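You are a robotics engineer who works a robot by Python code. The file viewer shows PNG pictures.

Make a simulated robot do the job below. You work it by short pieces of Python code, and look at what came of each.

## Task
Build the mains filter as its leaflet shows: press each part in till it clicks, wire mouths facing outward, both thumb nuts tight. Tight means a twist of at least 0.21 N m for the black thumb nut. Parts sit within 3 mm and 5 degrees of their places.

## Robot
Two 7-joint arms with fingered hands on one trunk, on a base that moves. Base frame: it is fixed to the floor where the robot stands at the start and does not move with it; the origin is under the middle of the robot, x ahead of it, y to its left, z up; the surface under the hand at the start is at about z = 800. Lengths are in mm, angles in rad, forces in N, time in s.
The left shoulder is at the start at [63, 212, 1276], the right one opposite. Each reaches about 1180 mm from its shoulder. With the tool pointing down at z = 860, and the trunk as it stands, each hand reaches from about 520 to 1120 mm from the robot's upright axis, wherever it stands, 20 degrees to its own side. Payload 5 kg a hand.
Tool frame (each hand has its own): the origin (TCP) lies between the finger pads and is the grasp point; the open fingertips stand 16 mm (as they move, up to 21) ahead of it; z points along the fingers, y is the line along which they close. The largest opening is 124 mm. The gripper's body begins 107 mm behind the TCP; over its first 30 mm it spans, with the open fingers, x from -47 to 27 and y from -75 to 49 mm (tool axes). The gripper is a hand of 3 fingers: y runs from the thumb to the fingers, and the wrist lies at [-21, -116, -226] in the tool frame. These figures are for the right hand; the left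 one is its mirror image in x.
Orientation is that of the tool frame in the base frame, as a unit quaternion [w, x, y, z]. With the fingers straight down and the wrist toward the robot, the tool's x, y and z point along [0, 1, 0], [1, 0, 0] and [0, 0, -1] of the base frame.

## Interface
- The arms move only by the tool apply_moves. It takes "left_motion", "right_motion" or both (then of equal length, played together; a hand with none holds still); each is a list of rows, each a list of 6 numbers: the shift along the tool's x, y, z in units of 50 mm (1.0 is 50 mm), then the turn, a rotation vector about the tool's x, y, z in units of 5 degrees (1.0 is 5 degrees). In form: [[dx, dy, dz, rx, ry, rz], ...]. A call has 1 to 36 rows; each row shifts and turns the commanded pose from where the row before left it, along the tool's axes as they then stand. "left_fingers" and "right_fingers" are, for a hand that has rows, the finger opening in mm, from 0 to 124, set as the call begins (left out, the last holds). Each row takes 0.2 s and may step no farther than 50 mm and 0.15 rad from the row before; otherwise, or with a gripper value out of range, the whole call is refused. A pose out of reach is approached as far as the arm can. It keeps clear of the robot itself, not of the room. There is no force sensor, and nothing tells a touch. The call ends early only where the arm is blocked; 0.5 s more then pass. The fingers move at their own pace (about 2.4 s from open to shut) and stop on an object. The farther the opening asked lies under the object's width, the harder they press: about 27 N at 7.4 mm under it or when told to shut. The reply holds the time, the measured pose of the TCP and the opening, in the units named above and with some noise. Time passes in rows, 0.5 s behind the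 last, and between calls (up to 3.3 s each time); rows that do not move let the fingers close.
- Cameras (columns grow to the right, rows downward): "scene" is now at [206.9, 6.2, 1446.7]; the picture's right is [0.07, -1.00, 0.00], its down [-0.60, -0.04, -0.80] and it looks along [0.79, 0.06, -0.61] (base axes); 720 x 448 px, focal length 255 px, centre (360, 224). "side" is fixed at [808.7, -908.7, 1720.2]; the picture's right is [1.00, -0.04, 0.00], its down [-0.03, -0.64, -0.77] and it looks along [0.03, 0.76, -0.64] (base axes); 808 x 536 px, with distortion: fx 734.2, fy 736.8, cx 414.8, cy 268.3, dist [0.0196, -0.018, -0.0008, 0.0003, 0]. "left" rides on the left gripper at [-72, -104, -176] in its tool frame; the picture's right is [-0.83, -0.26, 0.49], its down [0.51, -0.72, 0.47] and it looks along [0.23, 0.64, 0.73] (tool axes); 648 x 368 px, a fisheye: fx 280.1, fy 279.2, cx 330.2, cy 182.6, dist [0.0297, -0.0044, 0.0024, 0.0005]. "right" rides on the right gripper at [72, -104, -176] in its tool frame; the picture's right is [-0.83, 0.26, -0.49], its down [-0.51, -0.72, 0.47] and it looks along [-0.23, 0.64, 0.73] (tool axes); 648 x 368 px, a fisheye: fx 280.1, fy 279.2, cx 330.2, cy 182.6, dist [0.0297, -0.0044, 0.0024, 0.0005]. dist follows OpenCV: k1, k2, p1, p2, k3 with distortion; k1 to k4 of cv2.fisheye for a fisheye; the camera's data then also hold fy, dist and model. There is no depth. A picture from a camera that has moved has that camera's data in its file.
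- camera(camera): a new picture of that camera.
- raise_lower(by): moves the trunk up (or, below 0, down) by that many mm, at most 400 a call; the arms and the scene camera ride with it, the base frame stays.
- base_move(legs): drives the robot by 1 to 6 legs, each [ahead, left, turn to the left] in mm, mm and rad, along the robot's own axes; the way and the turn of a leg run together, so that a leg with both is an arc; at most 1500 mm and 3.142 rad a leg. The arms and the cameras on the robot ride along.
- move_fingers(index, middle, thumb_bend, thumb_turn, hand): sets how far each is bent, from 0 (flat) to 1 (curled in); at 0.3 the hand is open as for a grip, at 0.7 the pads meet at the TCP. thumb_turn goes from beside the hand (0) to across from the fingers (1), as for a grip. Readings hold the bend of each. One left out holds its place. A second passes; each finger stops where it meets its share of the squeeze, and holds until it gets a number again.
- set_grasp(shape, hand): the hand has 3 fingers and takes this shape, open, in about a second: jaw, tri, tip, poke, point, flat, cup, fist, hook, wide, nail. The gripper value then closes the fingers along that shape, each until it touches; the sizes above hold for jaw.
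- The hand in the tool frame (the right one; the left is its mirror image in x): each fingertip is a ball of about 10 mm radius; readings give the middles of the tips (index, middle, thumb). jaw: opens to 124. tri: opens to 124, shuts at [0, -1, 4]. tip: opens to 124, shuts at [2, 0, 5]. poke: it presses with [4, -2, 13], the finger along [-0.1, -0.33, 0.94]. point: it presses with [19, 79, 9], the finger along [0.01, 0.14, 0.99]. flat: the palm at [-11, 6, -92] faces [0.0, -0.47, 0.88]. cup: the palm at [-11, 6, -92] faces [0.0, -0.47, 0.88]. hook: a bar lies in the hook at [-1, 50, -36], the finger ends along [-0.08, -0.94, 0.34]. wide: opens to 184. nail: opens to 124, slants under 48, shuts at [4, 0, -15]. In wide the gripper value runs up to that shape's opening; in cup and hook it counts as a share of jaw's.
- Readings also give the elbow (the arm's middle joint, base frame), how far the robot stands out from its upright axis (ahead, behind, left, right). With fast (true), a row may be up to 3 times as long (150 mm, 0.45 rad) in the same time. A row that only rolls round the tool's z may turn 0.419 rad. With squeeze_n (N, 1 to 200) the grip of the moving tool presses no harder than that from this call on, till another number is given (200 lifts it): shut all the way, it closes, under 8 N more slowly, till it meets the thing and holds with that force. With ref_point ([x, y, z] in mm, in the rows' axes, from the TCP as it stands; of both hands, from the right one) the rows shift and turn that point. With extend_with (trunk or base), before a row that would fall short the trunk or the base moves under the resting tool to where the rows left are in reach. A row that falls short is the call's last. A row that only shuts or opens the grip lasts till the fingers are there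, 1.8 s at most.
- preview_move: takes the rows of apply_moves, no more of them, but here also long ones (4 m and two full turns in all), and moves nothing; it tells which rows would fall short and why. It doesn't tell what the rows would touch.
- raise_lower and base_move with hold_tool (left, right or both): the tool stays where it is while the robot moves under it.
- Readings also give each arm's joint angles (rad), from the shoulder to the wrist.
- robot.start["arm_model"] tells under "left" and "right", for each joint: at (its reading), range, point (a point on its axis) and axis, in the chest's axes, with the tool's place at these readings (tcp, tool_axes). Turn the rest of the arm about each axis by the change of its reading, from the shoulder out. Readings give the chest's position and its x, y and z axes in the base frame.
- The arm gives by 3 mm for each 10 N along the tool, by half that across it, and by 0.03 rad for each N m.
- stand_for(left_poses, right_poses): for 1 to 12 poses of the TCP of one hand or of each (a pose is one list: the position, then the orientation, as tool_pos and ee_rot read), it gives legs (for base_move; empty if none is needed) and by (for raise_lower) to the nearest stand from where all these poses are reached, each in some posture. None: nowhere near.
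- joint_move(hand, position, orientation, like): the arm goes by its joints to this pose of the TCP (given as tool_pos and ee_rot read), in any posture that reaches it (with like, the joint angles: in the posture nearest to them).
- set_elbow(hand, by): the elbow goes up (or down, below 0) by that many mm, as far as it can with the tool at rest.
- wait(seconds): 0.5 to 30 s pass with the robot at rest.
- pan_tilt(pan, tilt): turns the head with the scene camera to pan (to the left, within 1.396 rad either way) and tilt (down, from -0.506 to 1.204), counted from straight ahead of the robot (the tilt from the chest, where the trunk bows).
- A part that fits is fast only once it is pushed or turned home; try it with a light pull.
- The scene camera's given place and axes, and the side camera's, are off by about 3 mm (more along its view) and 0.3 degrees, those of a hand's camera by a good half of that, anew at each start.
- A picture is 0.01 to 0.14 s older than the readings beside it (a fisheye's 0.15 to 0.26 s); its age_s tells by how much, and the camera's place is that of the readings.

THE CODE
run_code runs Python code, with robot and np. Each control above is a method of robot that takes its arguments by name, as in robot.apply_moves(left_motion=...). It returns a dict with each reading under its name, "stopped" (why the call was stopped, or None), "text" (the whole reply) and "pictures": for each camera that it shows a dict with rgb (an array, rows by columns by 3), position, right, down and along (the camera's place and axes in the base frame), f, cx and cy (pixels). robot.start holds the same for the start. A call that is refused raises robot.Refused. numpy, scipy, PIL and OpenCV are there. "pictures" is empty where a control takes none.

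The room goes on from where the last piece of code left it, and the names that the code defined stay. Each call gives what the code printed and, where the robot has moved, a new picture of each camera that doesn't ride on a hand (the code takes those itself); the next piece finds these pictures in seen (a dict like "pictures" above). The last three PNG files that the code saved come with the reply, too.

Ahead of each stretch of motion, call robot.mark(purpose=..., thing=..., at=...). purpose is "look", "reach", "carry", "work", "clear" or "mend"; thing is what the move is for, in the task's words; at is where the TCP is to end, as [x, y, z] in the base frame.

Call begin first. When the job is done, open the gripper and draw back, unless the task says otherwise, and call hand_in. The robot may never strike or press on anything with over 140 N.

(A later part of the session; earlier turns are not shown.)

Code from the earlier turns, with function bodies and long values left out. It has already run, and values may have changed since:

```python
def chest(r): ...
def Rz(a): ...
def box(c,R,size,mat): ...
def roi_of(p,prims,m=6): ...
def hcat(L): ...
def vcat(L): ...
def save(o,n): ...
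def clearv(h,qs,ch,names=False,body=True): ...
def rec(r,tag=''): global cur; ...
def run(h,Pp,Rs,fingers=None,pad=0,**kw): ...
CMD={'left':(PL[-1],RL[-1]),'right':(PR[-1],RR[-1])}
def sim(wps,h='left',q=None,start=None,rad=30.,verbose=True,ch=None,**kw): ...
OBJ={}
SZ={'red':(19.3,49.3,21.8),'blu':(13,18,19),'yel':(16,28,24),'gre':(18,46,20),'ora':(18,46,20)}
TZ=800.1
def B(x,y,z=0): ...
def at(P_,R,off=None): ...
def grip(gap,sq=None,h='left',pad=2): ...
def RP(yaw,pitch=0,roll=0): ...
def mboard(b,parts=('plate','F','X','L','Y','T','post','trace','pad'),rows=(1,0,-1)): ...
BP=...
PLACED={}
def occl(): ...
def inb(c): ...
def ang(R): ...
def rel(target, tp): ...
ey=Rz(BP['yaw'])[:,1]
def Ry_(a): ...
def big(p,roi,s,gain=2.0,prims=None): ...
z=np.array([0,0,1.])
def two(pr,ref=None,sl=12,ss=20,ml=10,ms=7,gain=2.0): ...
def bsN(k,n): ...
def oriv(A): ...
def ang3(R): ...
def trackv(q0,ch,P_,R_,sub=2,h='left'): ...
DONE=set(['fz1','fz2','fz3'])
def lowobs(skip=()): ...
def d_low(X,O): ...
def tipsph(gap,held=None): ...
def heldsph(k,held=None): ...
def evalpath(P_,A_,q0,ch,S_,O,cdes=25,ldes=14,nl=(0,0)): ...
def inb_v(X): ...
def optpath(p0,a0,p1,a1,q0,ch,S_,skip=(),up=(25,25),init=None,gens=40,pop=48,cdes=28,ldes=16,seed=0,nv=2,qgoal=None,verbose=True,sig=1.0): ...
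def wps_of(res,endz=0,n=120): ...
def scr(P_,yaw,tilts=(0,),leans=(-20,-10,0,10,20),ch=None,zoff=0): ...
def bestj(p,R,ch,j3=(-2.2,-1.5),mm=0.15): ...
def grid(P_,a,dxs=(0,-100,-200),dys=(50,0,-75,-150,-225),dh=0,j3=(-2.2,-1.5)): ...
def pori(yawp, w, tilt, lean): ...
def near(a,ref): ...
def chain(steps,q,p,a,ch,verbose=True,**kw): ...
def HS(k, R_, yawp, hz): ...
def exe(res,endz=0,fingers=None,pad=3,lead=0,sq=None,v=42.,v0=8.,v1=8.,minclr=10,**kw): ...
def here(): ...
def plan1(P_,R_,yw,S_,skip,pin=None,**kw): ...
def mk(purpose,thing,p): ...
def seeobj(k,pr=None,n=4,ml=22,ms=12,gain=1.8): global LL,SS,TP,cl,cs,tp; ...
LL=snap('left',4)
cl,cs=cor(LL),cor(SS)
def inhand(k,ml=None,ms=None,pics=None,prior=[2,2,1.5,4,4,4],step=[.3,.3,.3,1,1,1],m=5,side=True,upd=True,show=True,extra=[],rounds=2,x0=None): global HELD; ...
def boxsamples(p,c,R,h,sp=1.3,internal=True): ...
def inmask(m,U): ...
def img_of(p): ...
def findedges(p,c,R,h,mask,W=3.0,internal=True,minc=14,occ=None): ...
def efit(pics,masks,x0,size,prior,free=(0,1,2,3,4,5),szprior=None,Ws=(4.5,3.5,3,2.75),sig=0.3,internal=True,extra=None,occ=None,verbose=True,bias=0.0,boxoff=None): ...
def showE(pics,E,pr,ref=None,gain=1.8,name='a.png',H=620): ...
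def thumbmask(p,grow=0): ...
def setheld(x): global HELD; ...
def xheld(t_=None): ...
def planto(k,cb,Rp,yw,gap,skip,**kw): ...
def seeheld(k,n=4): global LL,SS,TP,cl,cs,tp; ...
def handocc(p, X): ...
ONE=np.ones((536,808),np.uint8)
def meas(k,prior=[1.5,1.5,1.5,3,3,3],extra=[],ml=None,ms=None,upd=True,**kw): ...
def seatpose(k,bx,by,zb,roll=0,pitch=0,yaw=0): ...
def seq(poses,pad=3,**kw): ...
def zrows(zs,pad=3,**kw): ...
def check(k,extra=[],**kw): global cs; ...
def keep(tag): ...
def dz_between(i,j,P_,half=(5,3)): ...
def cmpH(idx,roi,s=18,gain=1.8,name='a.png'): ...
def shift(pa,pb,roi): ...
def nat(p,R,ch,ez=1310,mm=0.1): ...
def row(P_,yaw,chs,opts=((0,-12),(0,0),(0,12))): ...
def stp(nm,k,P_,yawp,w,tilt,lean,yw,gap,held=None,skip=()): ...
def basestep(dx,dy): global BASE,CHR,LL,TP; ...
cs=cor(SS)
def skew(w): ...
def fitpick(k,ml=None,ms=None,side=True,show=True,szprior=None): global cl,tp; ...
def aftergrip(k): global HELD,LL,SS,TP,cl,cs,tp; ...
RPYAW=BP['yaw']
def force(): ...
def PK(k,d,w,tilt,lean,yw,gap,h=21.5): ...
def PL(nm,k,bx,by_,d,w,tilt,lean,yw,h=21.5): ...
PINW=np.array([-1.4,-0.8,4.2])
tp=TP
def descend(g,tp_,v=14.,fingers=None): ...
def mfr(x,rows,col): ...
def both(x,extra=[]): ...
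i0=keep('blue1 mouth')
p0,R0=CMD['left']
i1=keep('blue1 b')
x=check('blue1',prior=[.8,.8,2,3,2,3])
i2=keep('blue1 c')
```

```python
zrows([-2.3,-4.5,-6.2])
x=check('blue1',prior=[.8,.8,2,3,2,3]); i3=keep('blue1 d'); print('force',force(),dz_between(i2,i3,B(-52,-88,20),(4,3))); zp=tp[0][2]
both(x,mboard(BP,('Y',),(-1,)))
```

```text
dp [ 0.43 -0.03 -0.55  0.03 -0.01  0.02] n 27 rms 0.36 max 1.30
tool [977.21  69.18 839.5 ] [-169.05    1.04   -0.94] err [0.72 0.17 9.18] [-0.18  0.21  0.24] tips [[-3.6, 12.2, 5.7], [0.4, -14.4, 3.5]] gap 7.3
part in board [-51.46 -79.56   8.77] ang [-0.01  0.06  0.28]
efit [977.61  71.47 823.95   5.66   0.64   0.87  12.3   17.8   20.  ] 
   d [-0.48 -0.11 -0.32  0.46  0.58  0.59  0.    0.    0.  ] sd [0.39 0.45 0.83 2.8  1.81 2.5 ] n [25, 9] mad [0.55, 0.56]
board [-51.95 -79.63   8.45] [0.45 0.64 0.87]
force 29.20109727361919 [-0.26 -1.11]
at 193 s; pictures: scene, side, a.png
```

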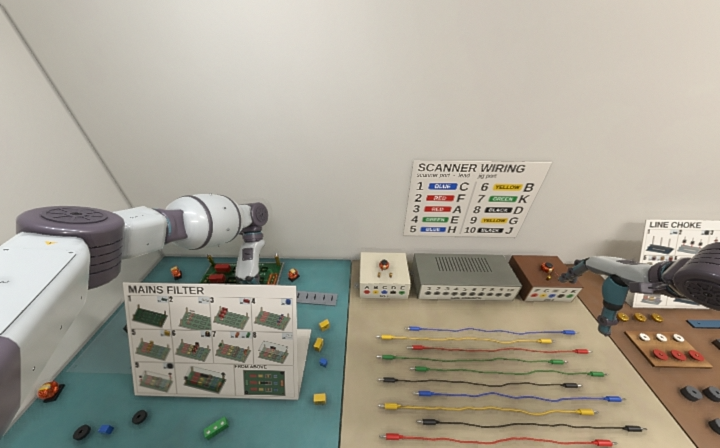

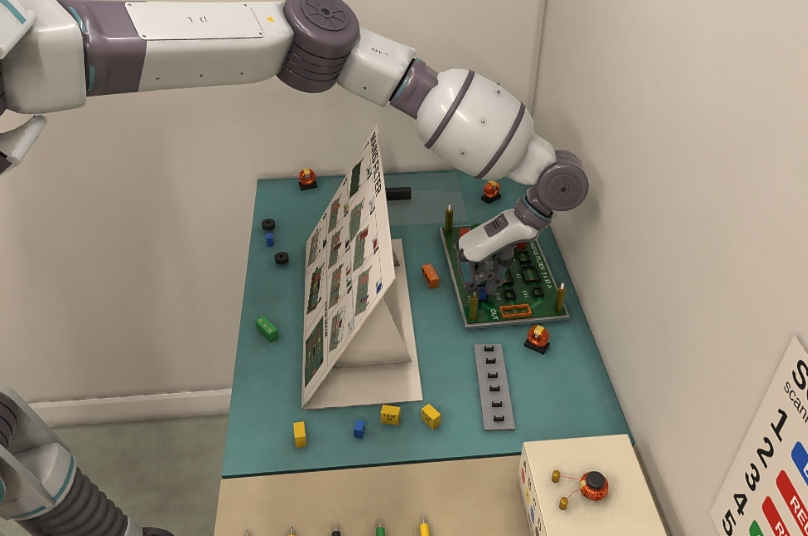

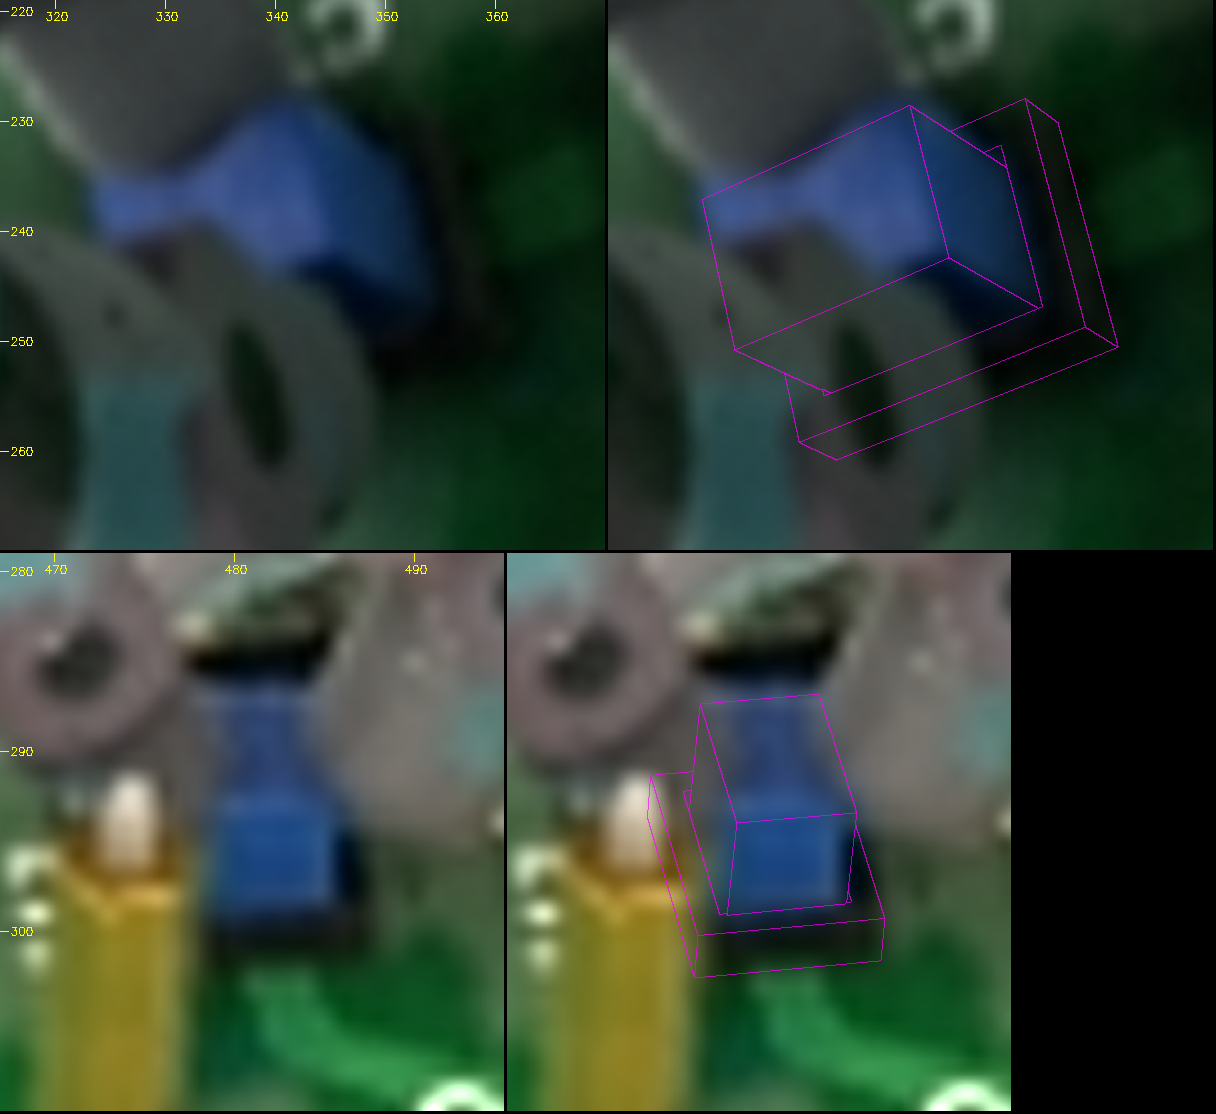

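```python
zrows([3.5,7,9.5,10.8,11.3])
x=check('blue1',prior=[.8,.8,2,3,2,3]); i4=keep('blue1 pull'); print('force',force(),'tool rose',tp[0][2]-zp,dz_between(i3,i4,B(-52,-88,20),(4,3)))
cmpH([i1,i2,i3,i4],(472,280,494,306),s=16,name='a.png')
```

```text
dp [ 0.07 -0.2   0.5   0.13  0.01  0.04] n 29 rms 0.36 max 1.32
tool [976.88  70.08 841.73] [-169.03    1.11   -1.09] err [0.39 1.07 0.1 ] [-0.16  0.28  0.09] tips [[-3.6, 12.2, 5.7], [0.4, -14.4, 3.5]] gap 5.9
part in board [-51.69 -78.68  10.99] ang [ 0.01 -0.08  0.19]
efit [977.88  72.29 824.84   5.16   0.2    1.23  12.3   17.8   20.  ] 
   d [ 0.1  -0.16 -1.65 -0.05  0.28  1.04  0.    0.    0.  ] sd [0.46 0.5  0.99 2.86 1.73 2.59] n [21, 8] mad [0.24, 0.61]
board [-51.61 -78.85   9.34] [-0.05  0.2   1.23]
force -1.0519142296767767 tool rose 2.224096549011165 [0.08 1.75]
at 195 s; pictures: scene, side, a.png
```

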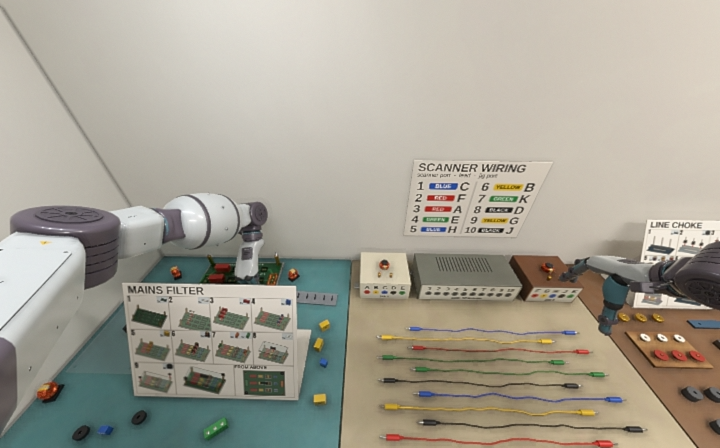

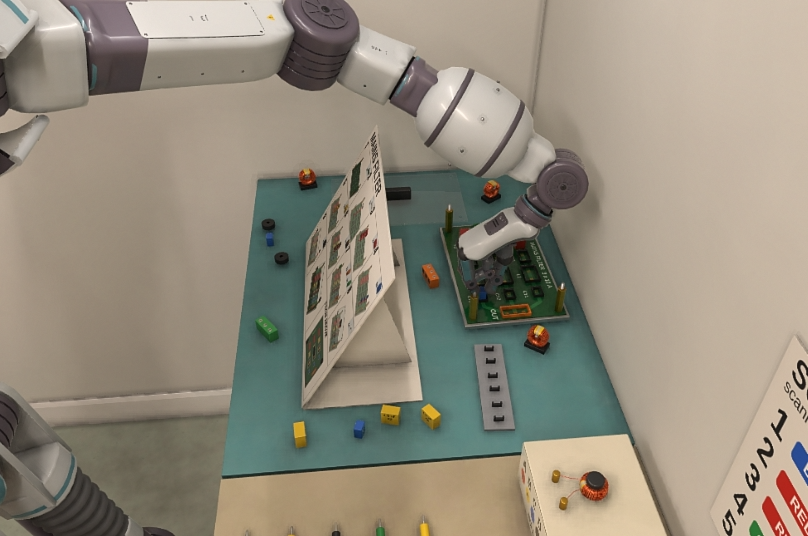

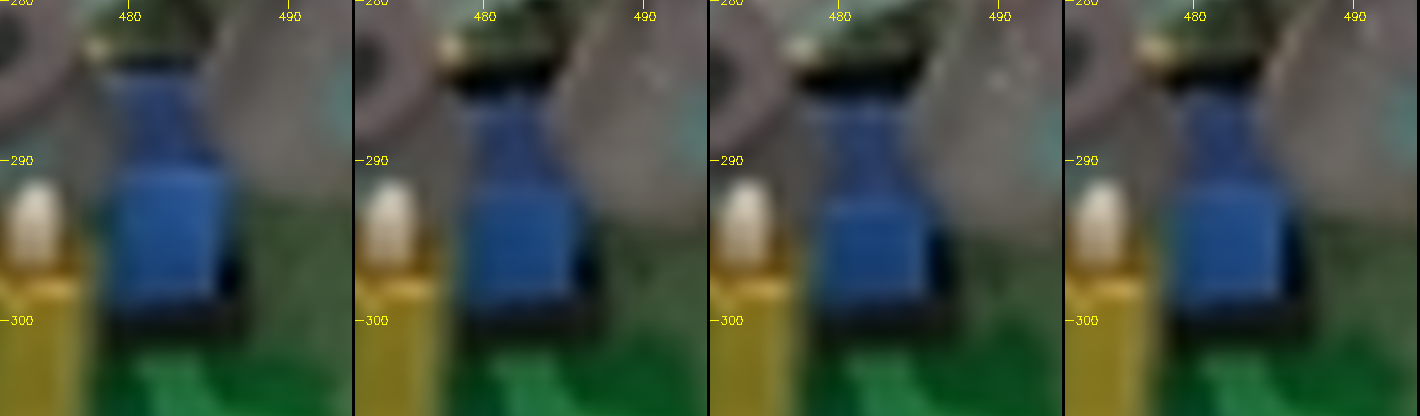

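```python
zp=tp[0][2]; zrows([0.7,1.5])
x=check('blue1',prior=[.8,.8,2,3,2,3]); i5=keep('blue1 pull2'); print('force',force(),'tool rose',tp[0][2]-zp,dz_between(i4,i5,B(-52,-88,20),(3,3)))
cmpH([i2,i3,i4,i5],(472,280,494,306),s=16,name='a.png')
```

```text
dp [ 0.04 -0.15  0.48  0.11  0.01  0.02] n 29 rms 0.37 max 1.35
tool [976.87  70.33 842.35] [-169.02    1.04   -1.11] err [ 0.37  1.32 -0.78] [-0.15  0.21  0.07] tips [[-4.1, 12.0, 6.5], [0.4, -14.4, 3.5]] gap 5.9
part in board [-51.7  -78.44  11.61] ang [ 0.02 -0.1   0.26]
efit [978.09  72.49 825.19   5.14  -0.17   1.39  12.3   17.8   20.  ] 
   d [ 0.34 -0.19 -1.92 -0.08 -0.06  1.13  0.    0.    0.  ] sd [0.46 0.5  0.98 2.82 1.71 2.58] n [21, 8] mad [0.12, 0.69]
board [-51.38 -78.66   9.69] [-0.07 -0.17  1.39]
force -3.9880338535159807 tool rose 0.6191641128482388 [0.03 0.21]
at 196 s; pictures: scene, side, a.png
```

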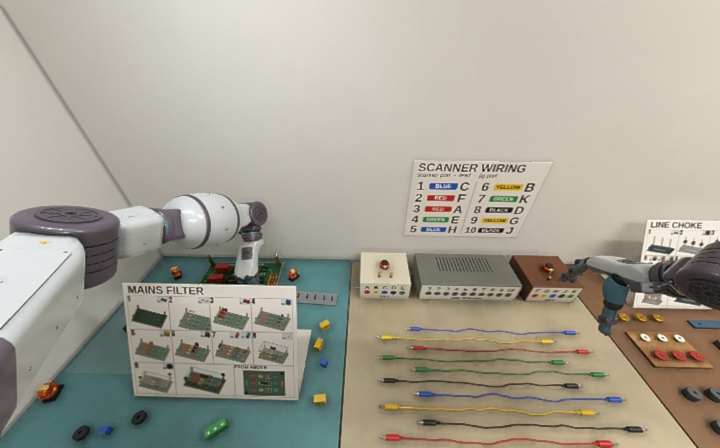

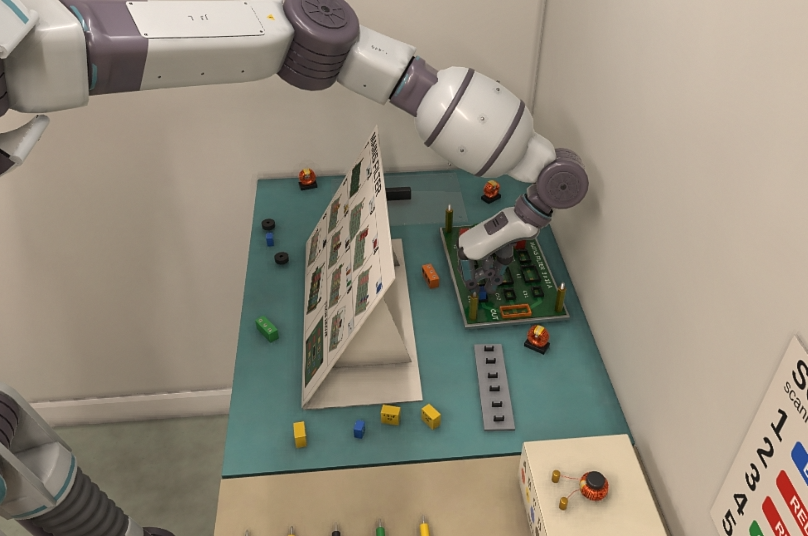

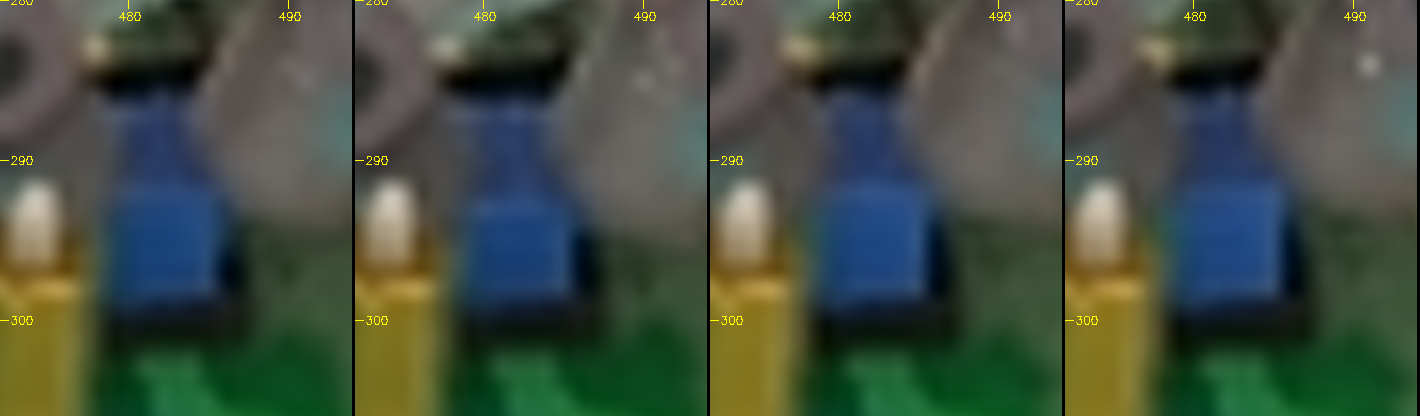

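```python
SZ['blu']=np.array([12.4,17.9,20.6])
PLACED['CY3']=[box(B(-52,-79,10.3),Rz(BP['yaw']),SZ['blu'],'blu')]; DONE.add('blue1')
def bestplan(fn,inits,**kw):
    b=None
    for i,init in enumerate(inits):
        r_=fn(init=init,seed=i,**kw)
        if b is None or r_['cost']<b['cost']: b=r_
    print(b['Y'][::4].round(0)); print('c',b['c'].round(0)); print('low',b['cl'].round(0)); return b
o=OBJ['blue2']; R1=pori(o['yaw'],12.4,0,-12); G=np.r_[o['c'][:2],TZ+21.5]
res=bestplan(lambda **k:plan1(G,R1,-10,tipsph(22),('blue2','CY3'),pin=PINW,up=(20,27),gens=45,**k),[None,[30,30,40,-80,20,0,0,0,20,-80,20,0,0,0]])
```

```text
cost 1165 len 532 zmax 925 | clr min 17 end 26 low 16 | margin 0.19 J6max -0.81 | qend [ 1.22  0.83 -1.89  2.28  0.13 -1.46  1.52]
cost 1166 len 526 zmax 927 | clr min 17 end 26 low 14 | margin 0.19 J6max -0.82 | qend [ 1.22  0.83 -1.89  2.28  0.13 -1.46  1.52]
[[ 976.   69.  843. -169.    1.   -1.]
 [ 965.   62.  877. -164.    2.   -1.]
 [ 927.   28.  901. -145.    7.   -1.]
 [ 894.  -32.  920. -120.   13.   -2.]
 [ 886. -116.  925.  -96.   16.   -5.]
 [ 884. -195.  916.  -73.   16.   -8.]
 [ 861. -238.  900.  -49.   12.  -10.]
 [ 810. -234.  881.  -26.    5.  -11.]
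 [ 766. -215.  862.  -11.   -0.  -12.]]
c [18. 17. 19. 25. 35. 47. 62. 79. 81. 73. 60. 50. 41. 36. 31. 28. 27. 28. 28. 29. 30. 29. 29. 28. 27. 27. 31. 34. 31. 30. 31. 33. 34. 32. 31. 26.]
low [ 2. 16. 18. 21. 20. 16. 16. 16. 16. 23. 33. 46. 60. 75. 92. 96. 87. 79. 74. 71. 69. 68. 68. 68. 66. 64. 58. 52. 47. 43. 36. 30. 26. 24. 21.  4.]
at 196 s; pictures: none, as the robot has not moved
```

```python
mk('reach','blue capacitor',res['p1'])
exe(res,endz=26,fingers=22,lead=1); YAW=-10
seeobj('blue2'); fitpick('blue2',szprior=0.7)
```

```text
rows 24 minclr 17 wrist/Bwall margin 0.19 dq 0.27 pred [ 1.26  0.84 -1.88  2.32  0.17 -1.49  1.51]
t 202.6 stop None | left [758.1, -210.7, 853.6] gap 21.2 q [ 1.24  0.85 -1.87  2.32  0.16 -1.49  1.5 ] E [622.2, 209.2, 1197.3] clr 29 palm/leaflet chest [308.4, -338.9, 1372.7]
tool [ 757.07 -212.02  853.85] [ -8.94  -1.35 -11.78] err [-1.12 -1.43  0.03] tips [[-2.7, 19.8, 5.2], [0.0, -21.9, 4.4]] gap 21.2
side [ 757.41 -211.75  812.2   -14.82] [0.34 0.43 1.82] hand [ 757.13 -211.92  812.11  -15.81] [0.66 0.53 1.04 1.5 ] n 57 [12.47 17.81 20.79]
tool corr [0.28 0.17 0.1 ] yaw -15.412831724991687
at 203 s; pictures: scene, side, b.png, a.png
```

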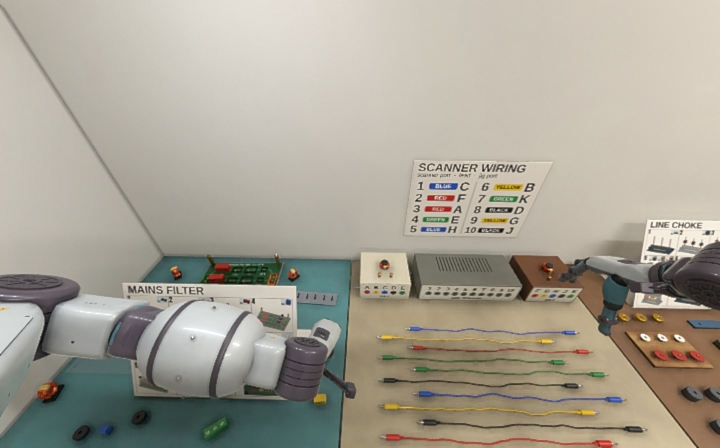

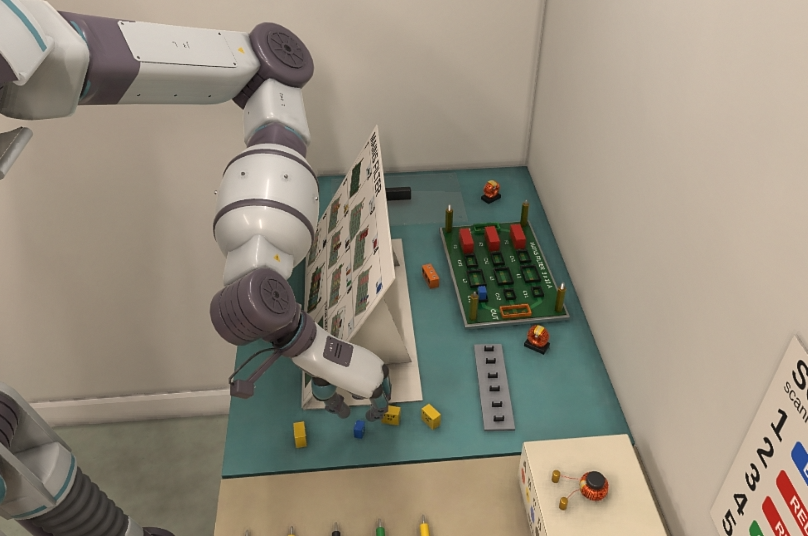

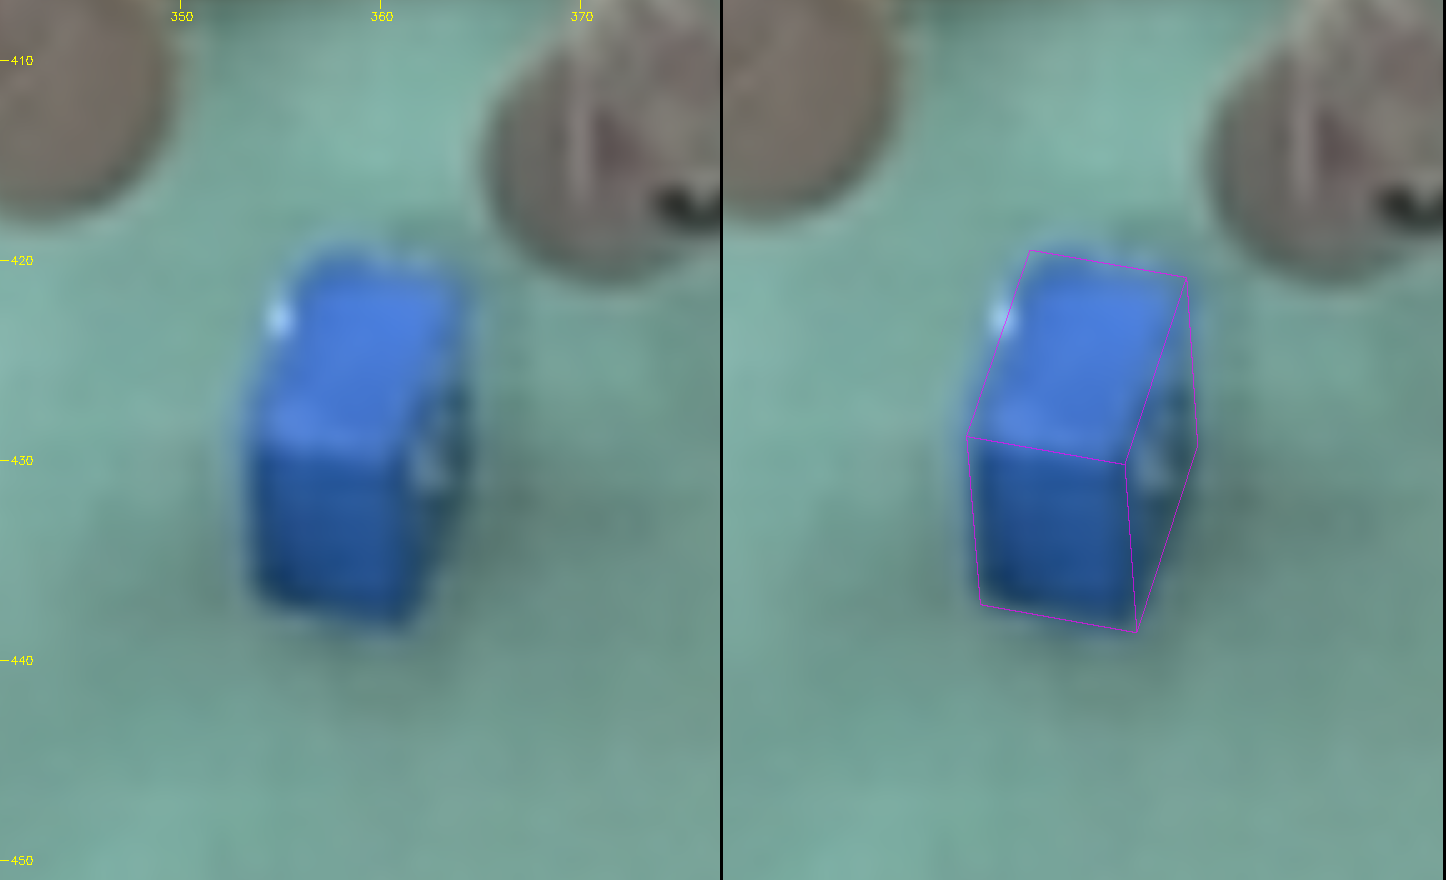

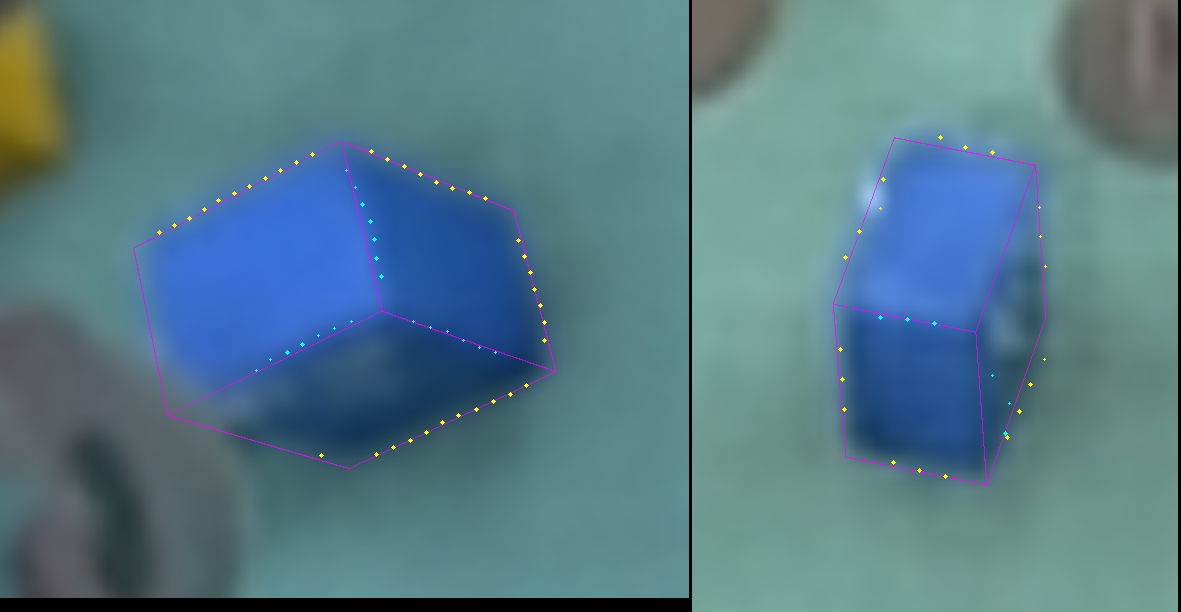

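```python
SZ['blu']=np.array([12.4,17.9,20.8])
o=OBJ['blue2']; R1=pori(o['yaw'],12.4,0,-12); g=at(np.r_[o['c'][:2],TZ+22.0],R1,PINW)
descend(g,tp); grip(0,sq=13,pad=1)
aftergrip('blue2'); x=meas('blue2',prior=[2,2,.7,3,2,3]); both(x)
res=bestplan(lambda **k:planto('blue2',B(52,-79,10.4),Rz(RPYAW),10,8,('blue2',),up=(28,22),gens=45,**k),[None,[30,30,20,-80,20,0,0,0,20,-80,20,0,0,0]])
```

```text
tool [ 758.05 -211.29  829.05] [ -9.55  -1.2  -12.  ] vs goal [-0.14  0.08  0.73] tips [[-3.6, 11.9, 5.5], [-0.8, -14.5, 3.7]] 5.4
efit [ 756.79 -211.84  812.36  -16.51    0.19   -0.45   12.4    17.9    20.8 ] 
   d [-0.62 -0.09  0.16 -1.1   0.19 -0.45  0.    0.    0.  ] sd [0.44 0.33 0.54 2.5  1.75 1.94] n [33, 17] mad [0.15, 0.35]
held [-4.19 -1.5  16.14] board [-297.57 -341.74   -3.14] [-21.72   0.19  -0.45]
hand [1082.17   82.57  842.58] [ 12.17  -0.73 -11.87]
cost 798 len 567 zmax 914 | clr min 8 end 8 low 14 | margin 0.19 J6max -0.93 | qend [ 1.41  0.91 -1.74  1.47  0.62 -0.93  1.17]
hand [1082.17   82.57  842.58] [ 12.17  -0.73 -11.87]
cost 798 len 577 zmax 918 | clr min 8 end 8 low 14 | margin 0.19 J6max -0.93 | qend [ 1.42  0.91 -1.75  1.47  0.62 -0.93  1.18]
[[ 759. -210.  828.   -9.   -1.  -12.]
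 [ 777. -215.  865.  -11.   -0.  -12.]
 [ 837. -224.  875.  -16.    2.  -13.]
 [ 898. -220.  887.  -19.    5.  -14.]
 [ 931. -187.  902.  -17.    7.  -15.]
 [ 950. -129.  913.  -10.    7.  -15.]
 [ 982.  -54.  911.   -1.    5.  -15.]
 [1034.   23.  894.    6.    2.  -13.]
 [1075.   75.  873.   11.   -0.  -12.]]
c [25. 31. 31. 32. 30. 27. 25. 25. 28. 30. 28. 27. 27. 27. 28. 28. 28. 28. 26. 26. 28. 30. 33. 35. 38. 42. 41. 38. 35. 32. 30. 28. 24. 19. 18.  8.]
low [ -8.  20.  23.  24.  21.  19.  20.  24.  32.  28.  29.  32.  37.  42.  48.  55.  61.  69.  73.  75.  77.  78.  78.  74.  62.  49.  40.  39.  38.  22.  14.
  16.  20.  15.  11. -11.]
at 205 s; pictures: scene, side, a.png
```

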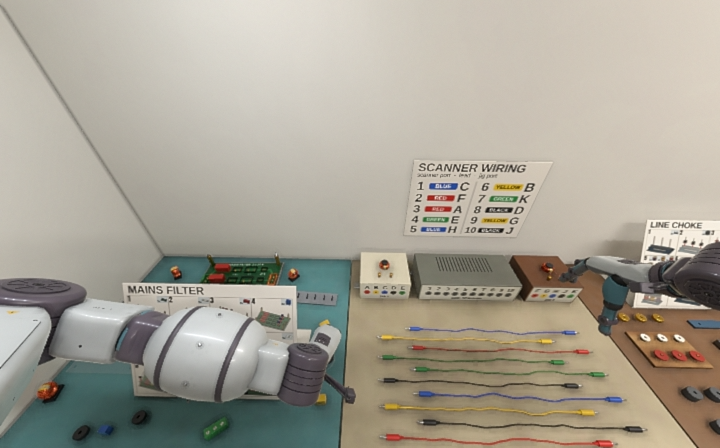

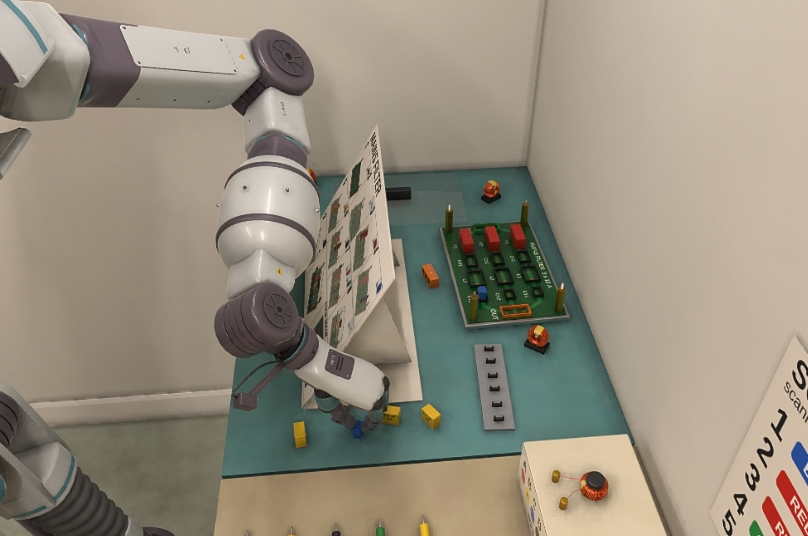

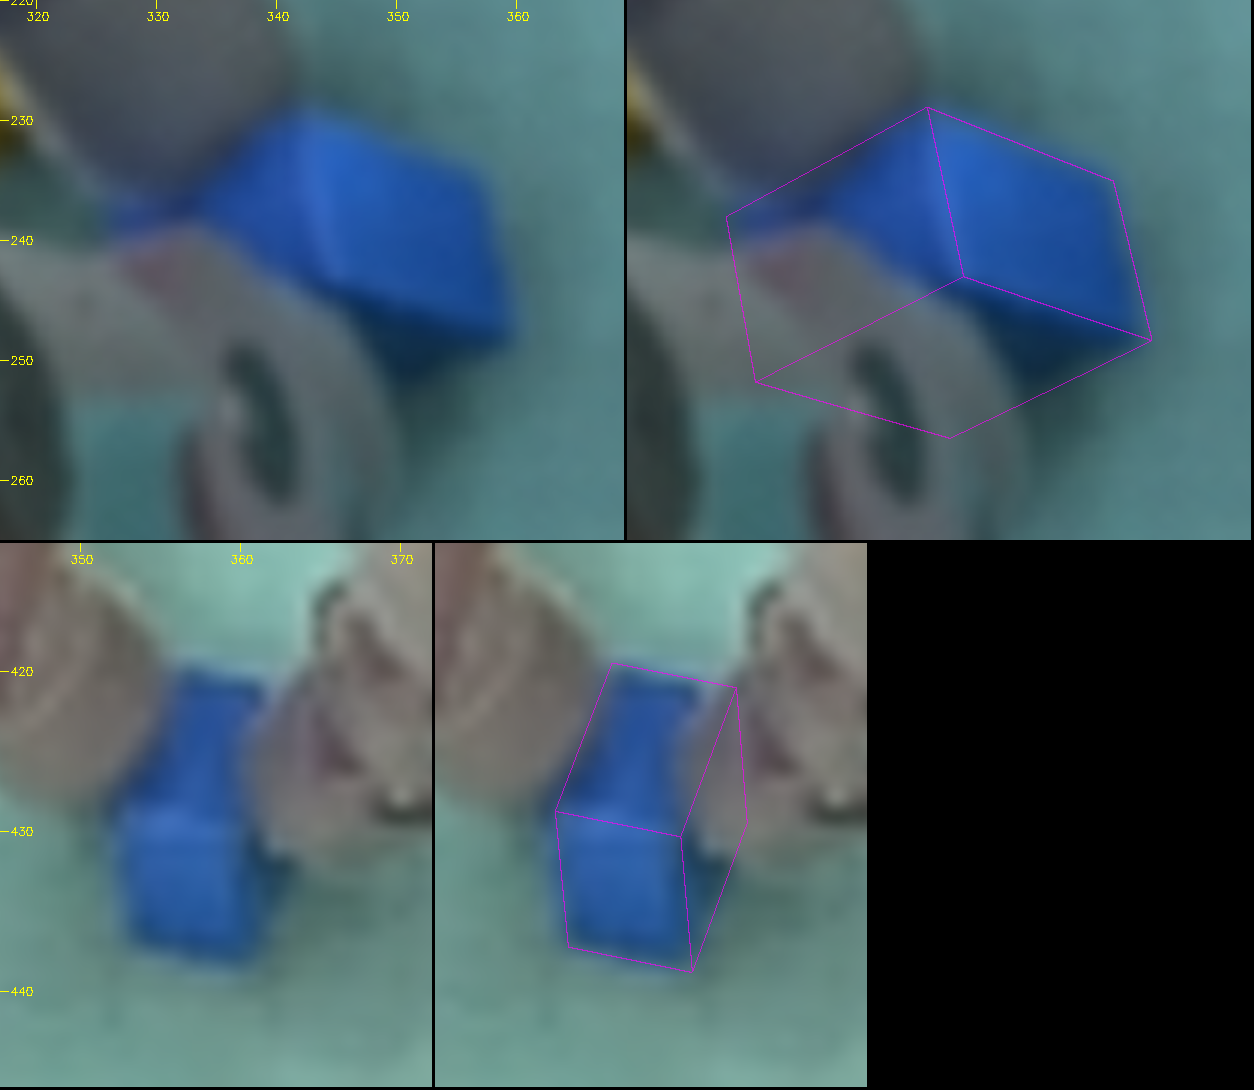

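```python
x0_=res['x']
res=planto('blue2',B(52,-79,10.4),Rz(RPYAW)@Ry_(1.3),10,8,('blue2',),up=(28,22),gens=30,init=x0_,sig=0.4); print(clearv('left',res['qs'][-1:],chest(cur),True))
mk('carry','blue capacitor',res['p1'])
exe(res,endz=12,v0=4,acc=9); YAW=10
x=check('blue2',prior=[1,1,1,3,2,3]); both(x,mboard(BP,('Y',),(1,)))
```

```text
hand [1082.55   82.61  842.55] [ 12.17   0.56 -12.02]
cost 748 len 556 zmax 914 | clr min 10 end 10 low 14 | margin 0.19 J6max -0.94 | qend [ 1.4   0.91 -1.72  1.46  0.65 -0.94  1.13]
(array([10.18]), ['bulge/leaflet'])
rows 17 minclr 16 pip/Bwall margin 0.20 dq 0.11 pred [ 1.42  0.92 -1.71  1.48  0.67 -0.96  1.12]
t 209.4 stop None | left [1082.0, 82.9, 853.2] gap 5.0 q [ 1.41  0.92 -1.71  1.48  0.67 -0.96  1.11] E [627.4, 232.4, 1261.3] clr 17 pip/Bwall chest [308.5, -338.8, 1372.4]
dp [ 2.27  1.4   0.72 -0.01 -0.    0.03] n 14 rms 0.34 max 1.20
tool [1083.22   82.12  854.79] [ 12.     0.72 -12.1 ] err [ 0.67 -0.49  0.24] [-0.17  0.16 -0.08] tips [[-4.4, 11.4, 5.5], [-1.9, -15.8, 4.1]] gap 5.0
part in board [ 52.57 -79.53  22.64] ang [-0.17  0.06  1.47]
efit [1082.65   80.14  837.73    6.42   -0.92   -1.6    12.4    17.9    20.8 ] 
   d [ 0.96 -0.92 -0.41  1.39 -0.97 -3.07  0.    0.    0.  ] sd [0.41 0.49 0.73 2.3  1.59 1.8 ] n [39, 12] mad [0.23, 0.11]
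board [ 53.44 -80.53  22.23] [ 1.22 -0.92 -1.6 ]
at 209 s; pictures: scene, side, a.png
```

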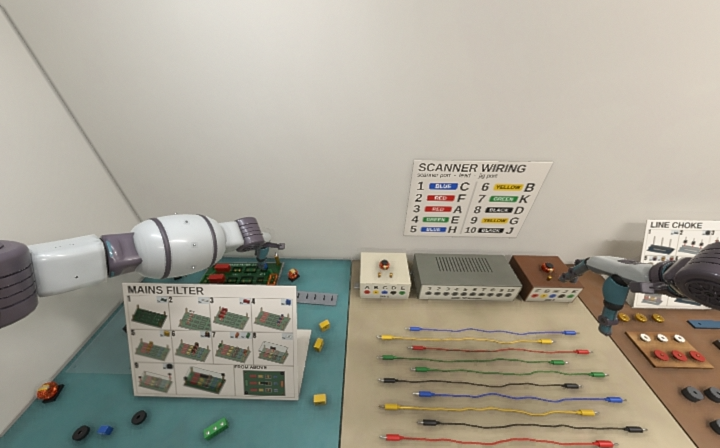

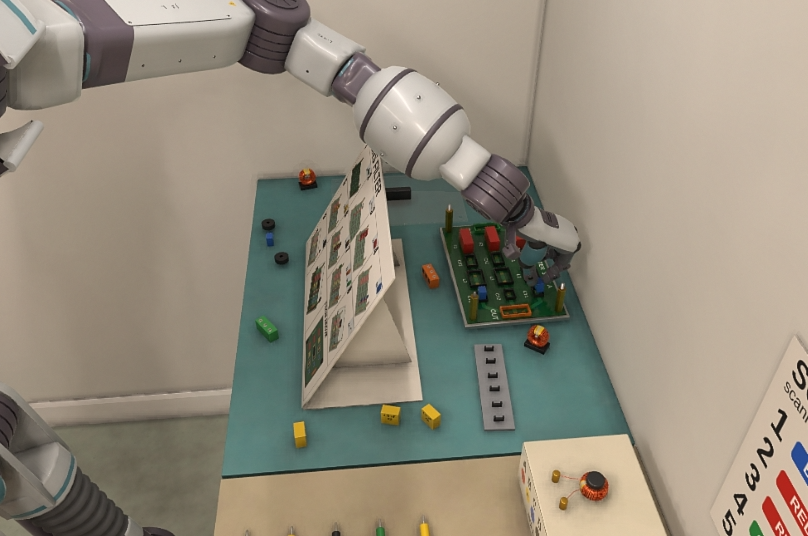

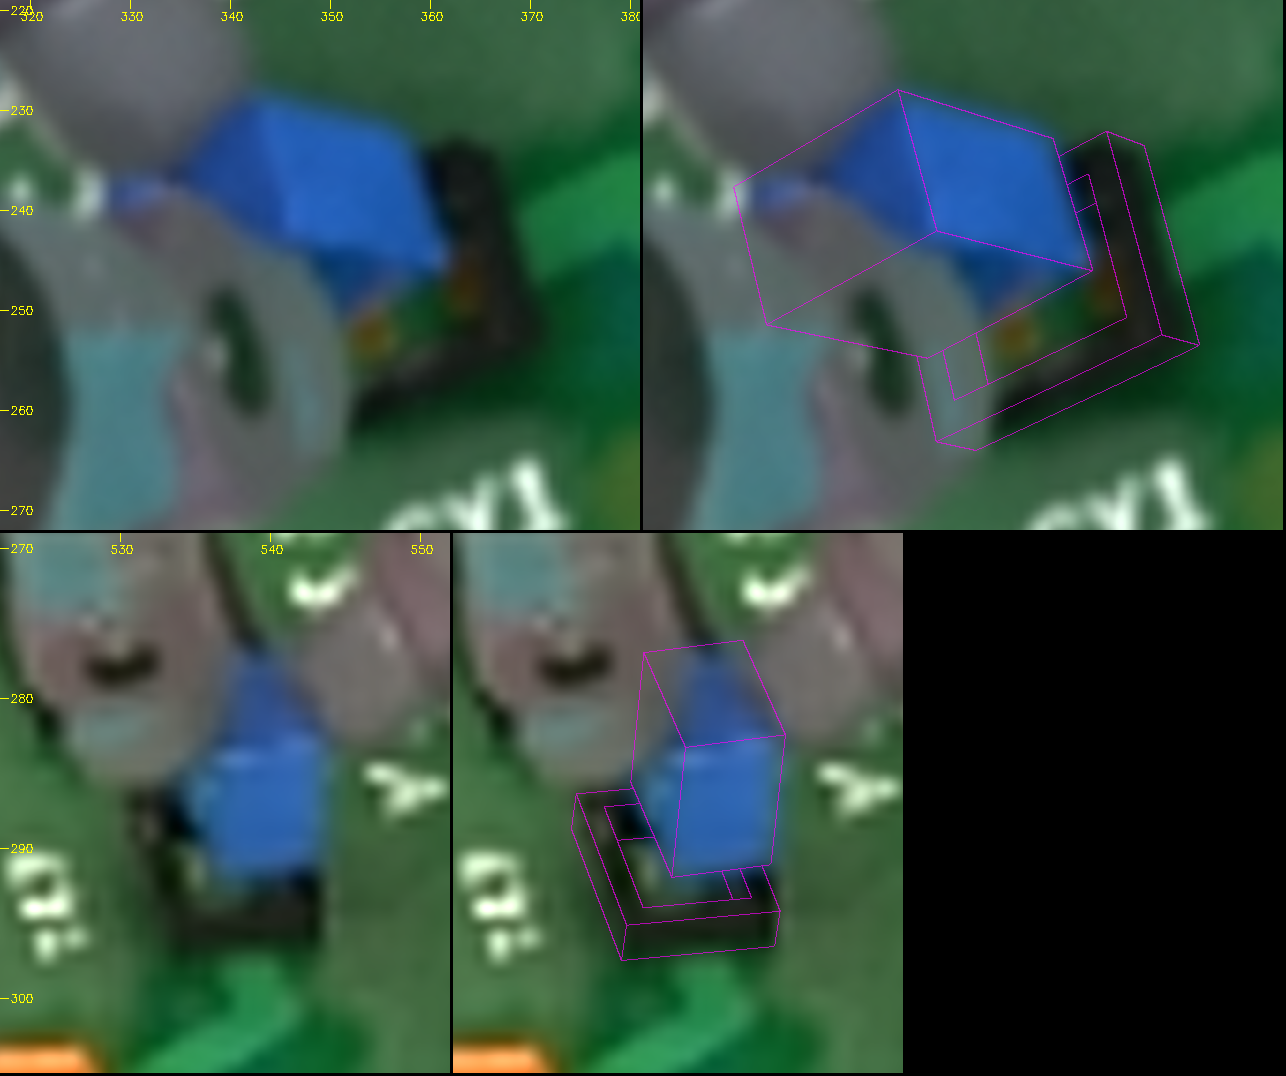

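```python
x,E,sd=efit([cl,cs],[thumbmask(LL,-1),ONE],x[:6],SZ['blu'],[2,2,2,4,6,8],occ=handocc); print(inb(x[:3]),ang(RP(*x[3:6])))
showE([cl,cs],E,[box(x[:3],RP(*x[3:6]),x[6:],'p')],name='b.png')
```

```text
efit [1082.77   80.37  837.46    7.16   -2.07   -3.52   12.4    17.9    20.8 ] 
   d [ 0.11  0.23 -0.27  0.74 -1.15 -1.92  0.    0.    0.  ] sd [0.6  0.8  1.2  2.43 1.91 2.08] n [45, 12] mad [0.17, 0.14]
[ 53.58 -80.31  21.96] [ 1.95 -2.07 -3.52]
at 209 s; pictures: b.png
```

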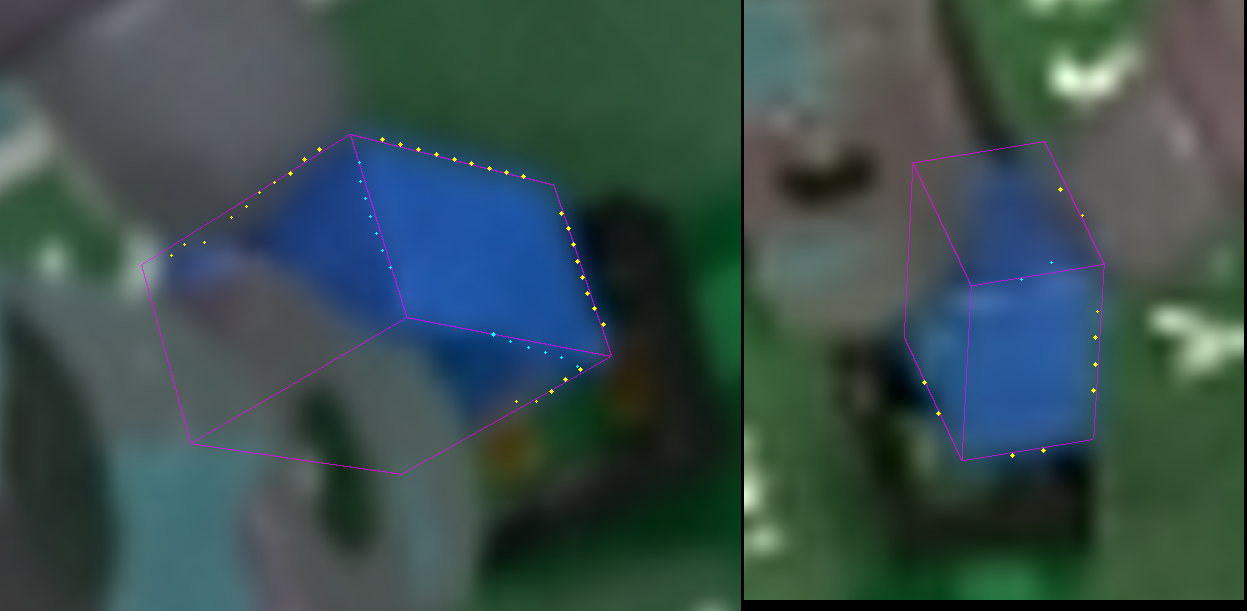

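```python
x[3]-=0.6; x[4]+=0.4; setheld(x); FREE=(tp[0]-CMD['left'][0])[2]
sim([rel(seatpose('blue2',52,-79,0),tp)])
seq([seatpose('blue2',52-0.2,-79+0.1,z_) for z_ in(11,9,7,5,3)])
x=check('blue2',prior=[1,1,1,3,3,4]); print('force',force()); both(x,mboard(BP,('Y',),(1,)))
```

```text
held [-5.21 -0.59 16.61] board [ 53.58 -80.31  21.96] [ 1.35 -1.67 -3.52]
rows 2 minclr 15 pip/Bwall @1 [1082.   83.  843.] | end clr 15 pip/Bwall | margin 0.84 @1 | dq 0.04 err 0.0 | qend [ 1.42  0.89 -1.72  1.43  0.73 -0.97  1.03]
dp [ 2.51  2.16 -0.09 -0.04 -0.    0.04] n 14 rms 0.31 max 1.18
tool [1081.77   81.37  849.51] [ 10.91   4.08 -14.  ] err [-0.04 -2.06  3.55] [0.06 0.18 0.03] tips [[-3.6, 5.6, 4.0], [-0.4, -11.2, 2.6]] gap 2.6
part in board [ 50.96 -80.44  16.71] ang [ 0.24 -0.1   0.01]
efit [1079.5    80.63  832.17    5.99    1.18   -0.73   12.4    17.9    20.8 ] 
   d [-0.67  0.62 -0.04  0.55  1.28 -0.74  0.    0.    0.  ] sd [0.51 0.54 0.77 2.52 1.71 3.33] n [25, 12] mad [0.31, 0.31]
board [ 50.35 -79.76  16.67] [ 0.79  1.18 -0.73]
force 11.029968193207273
at 211 s; pictures: scene, side, a.png
```

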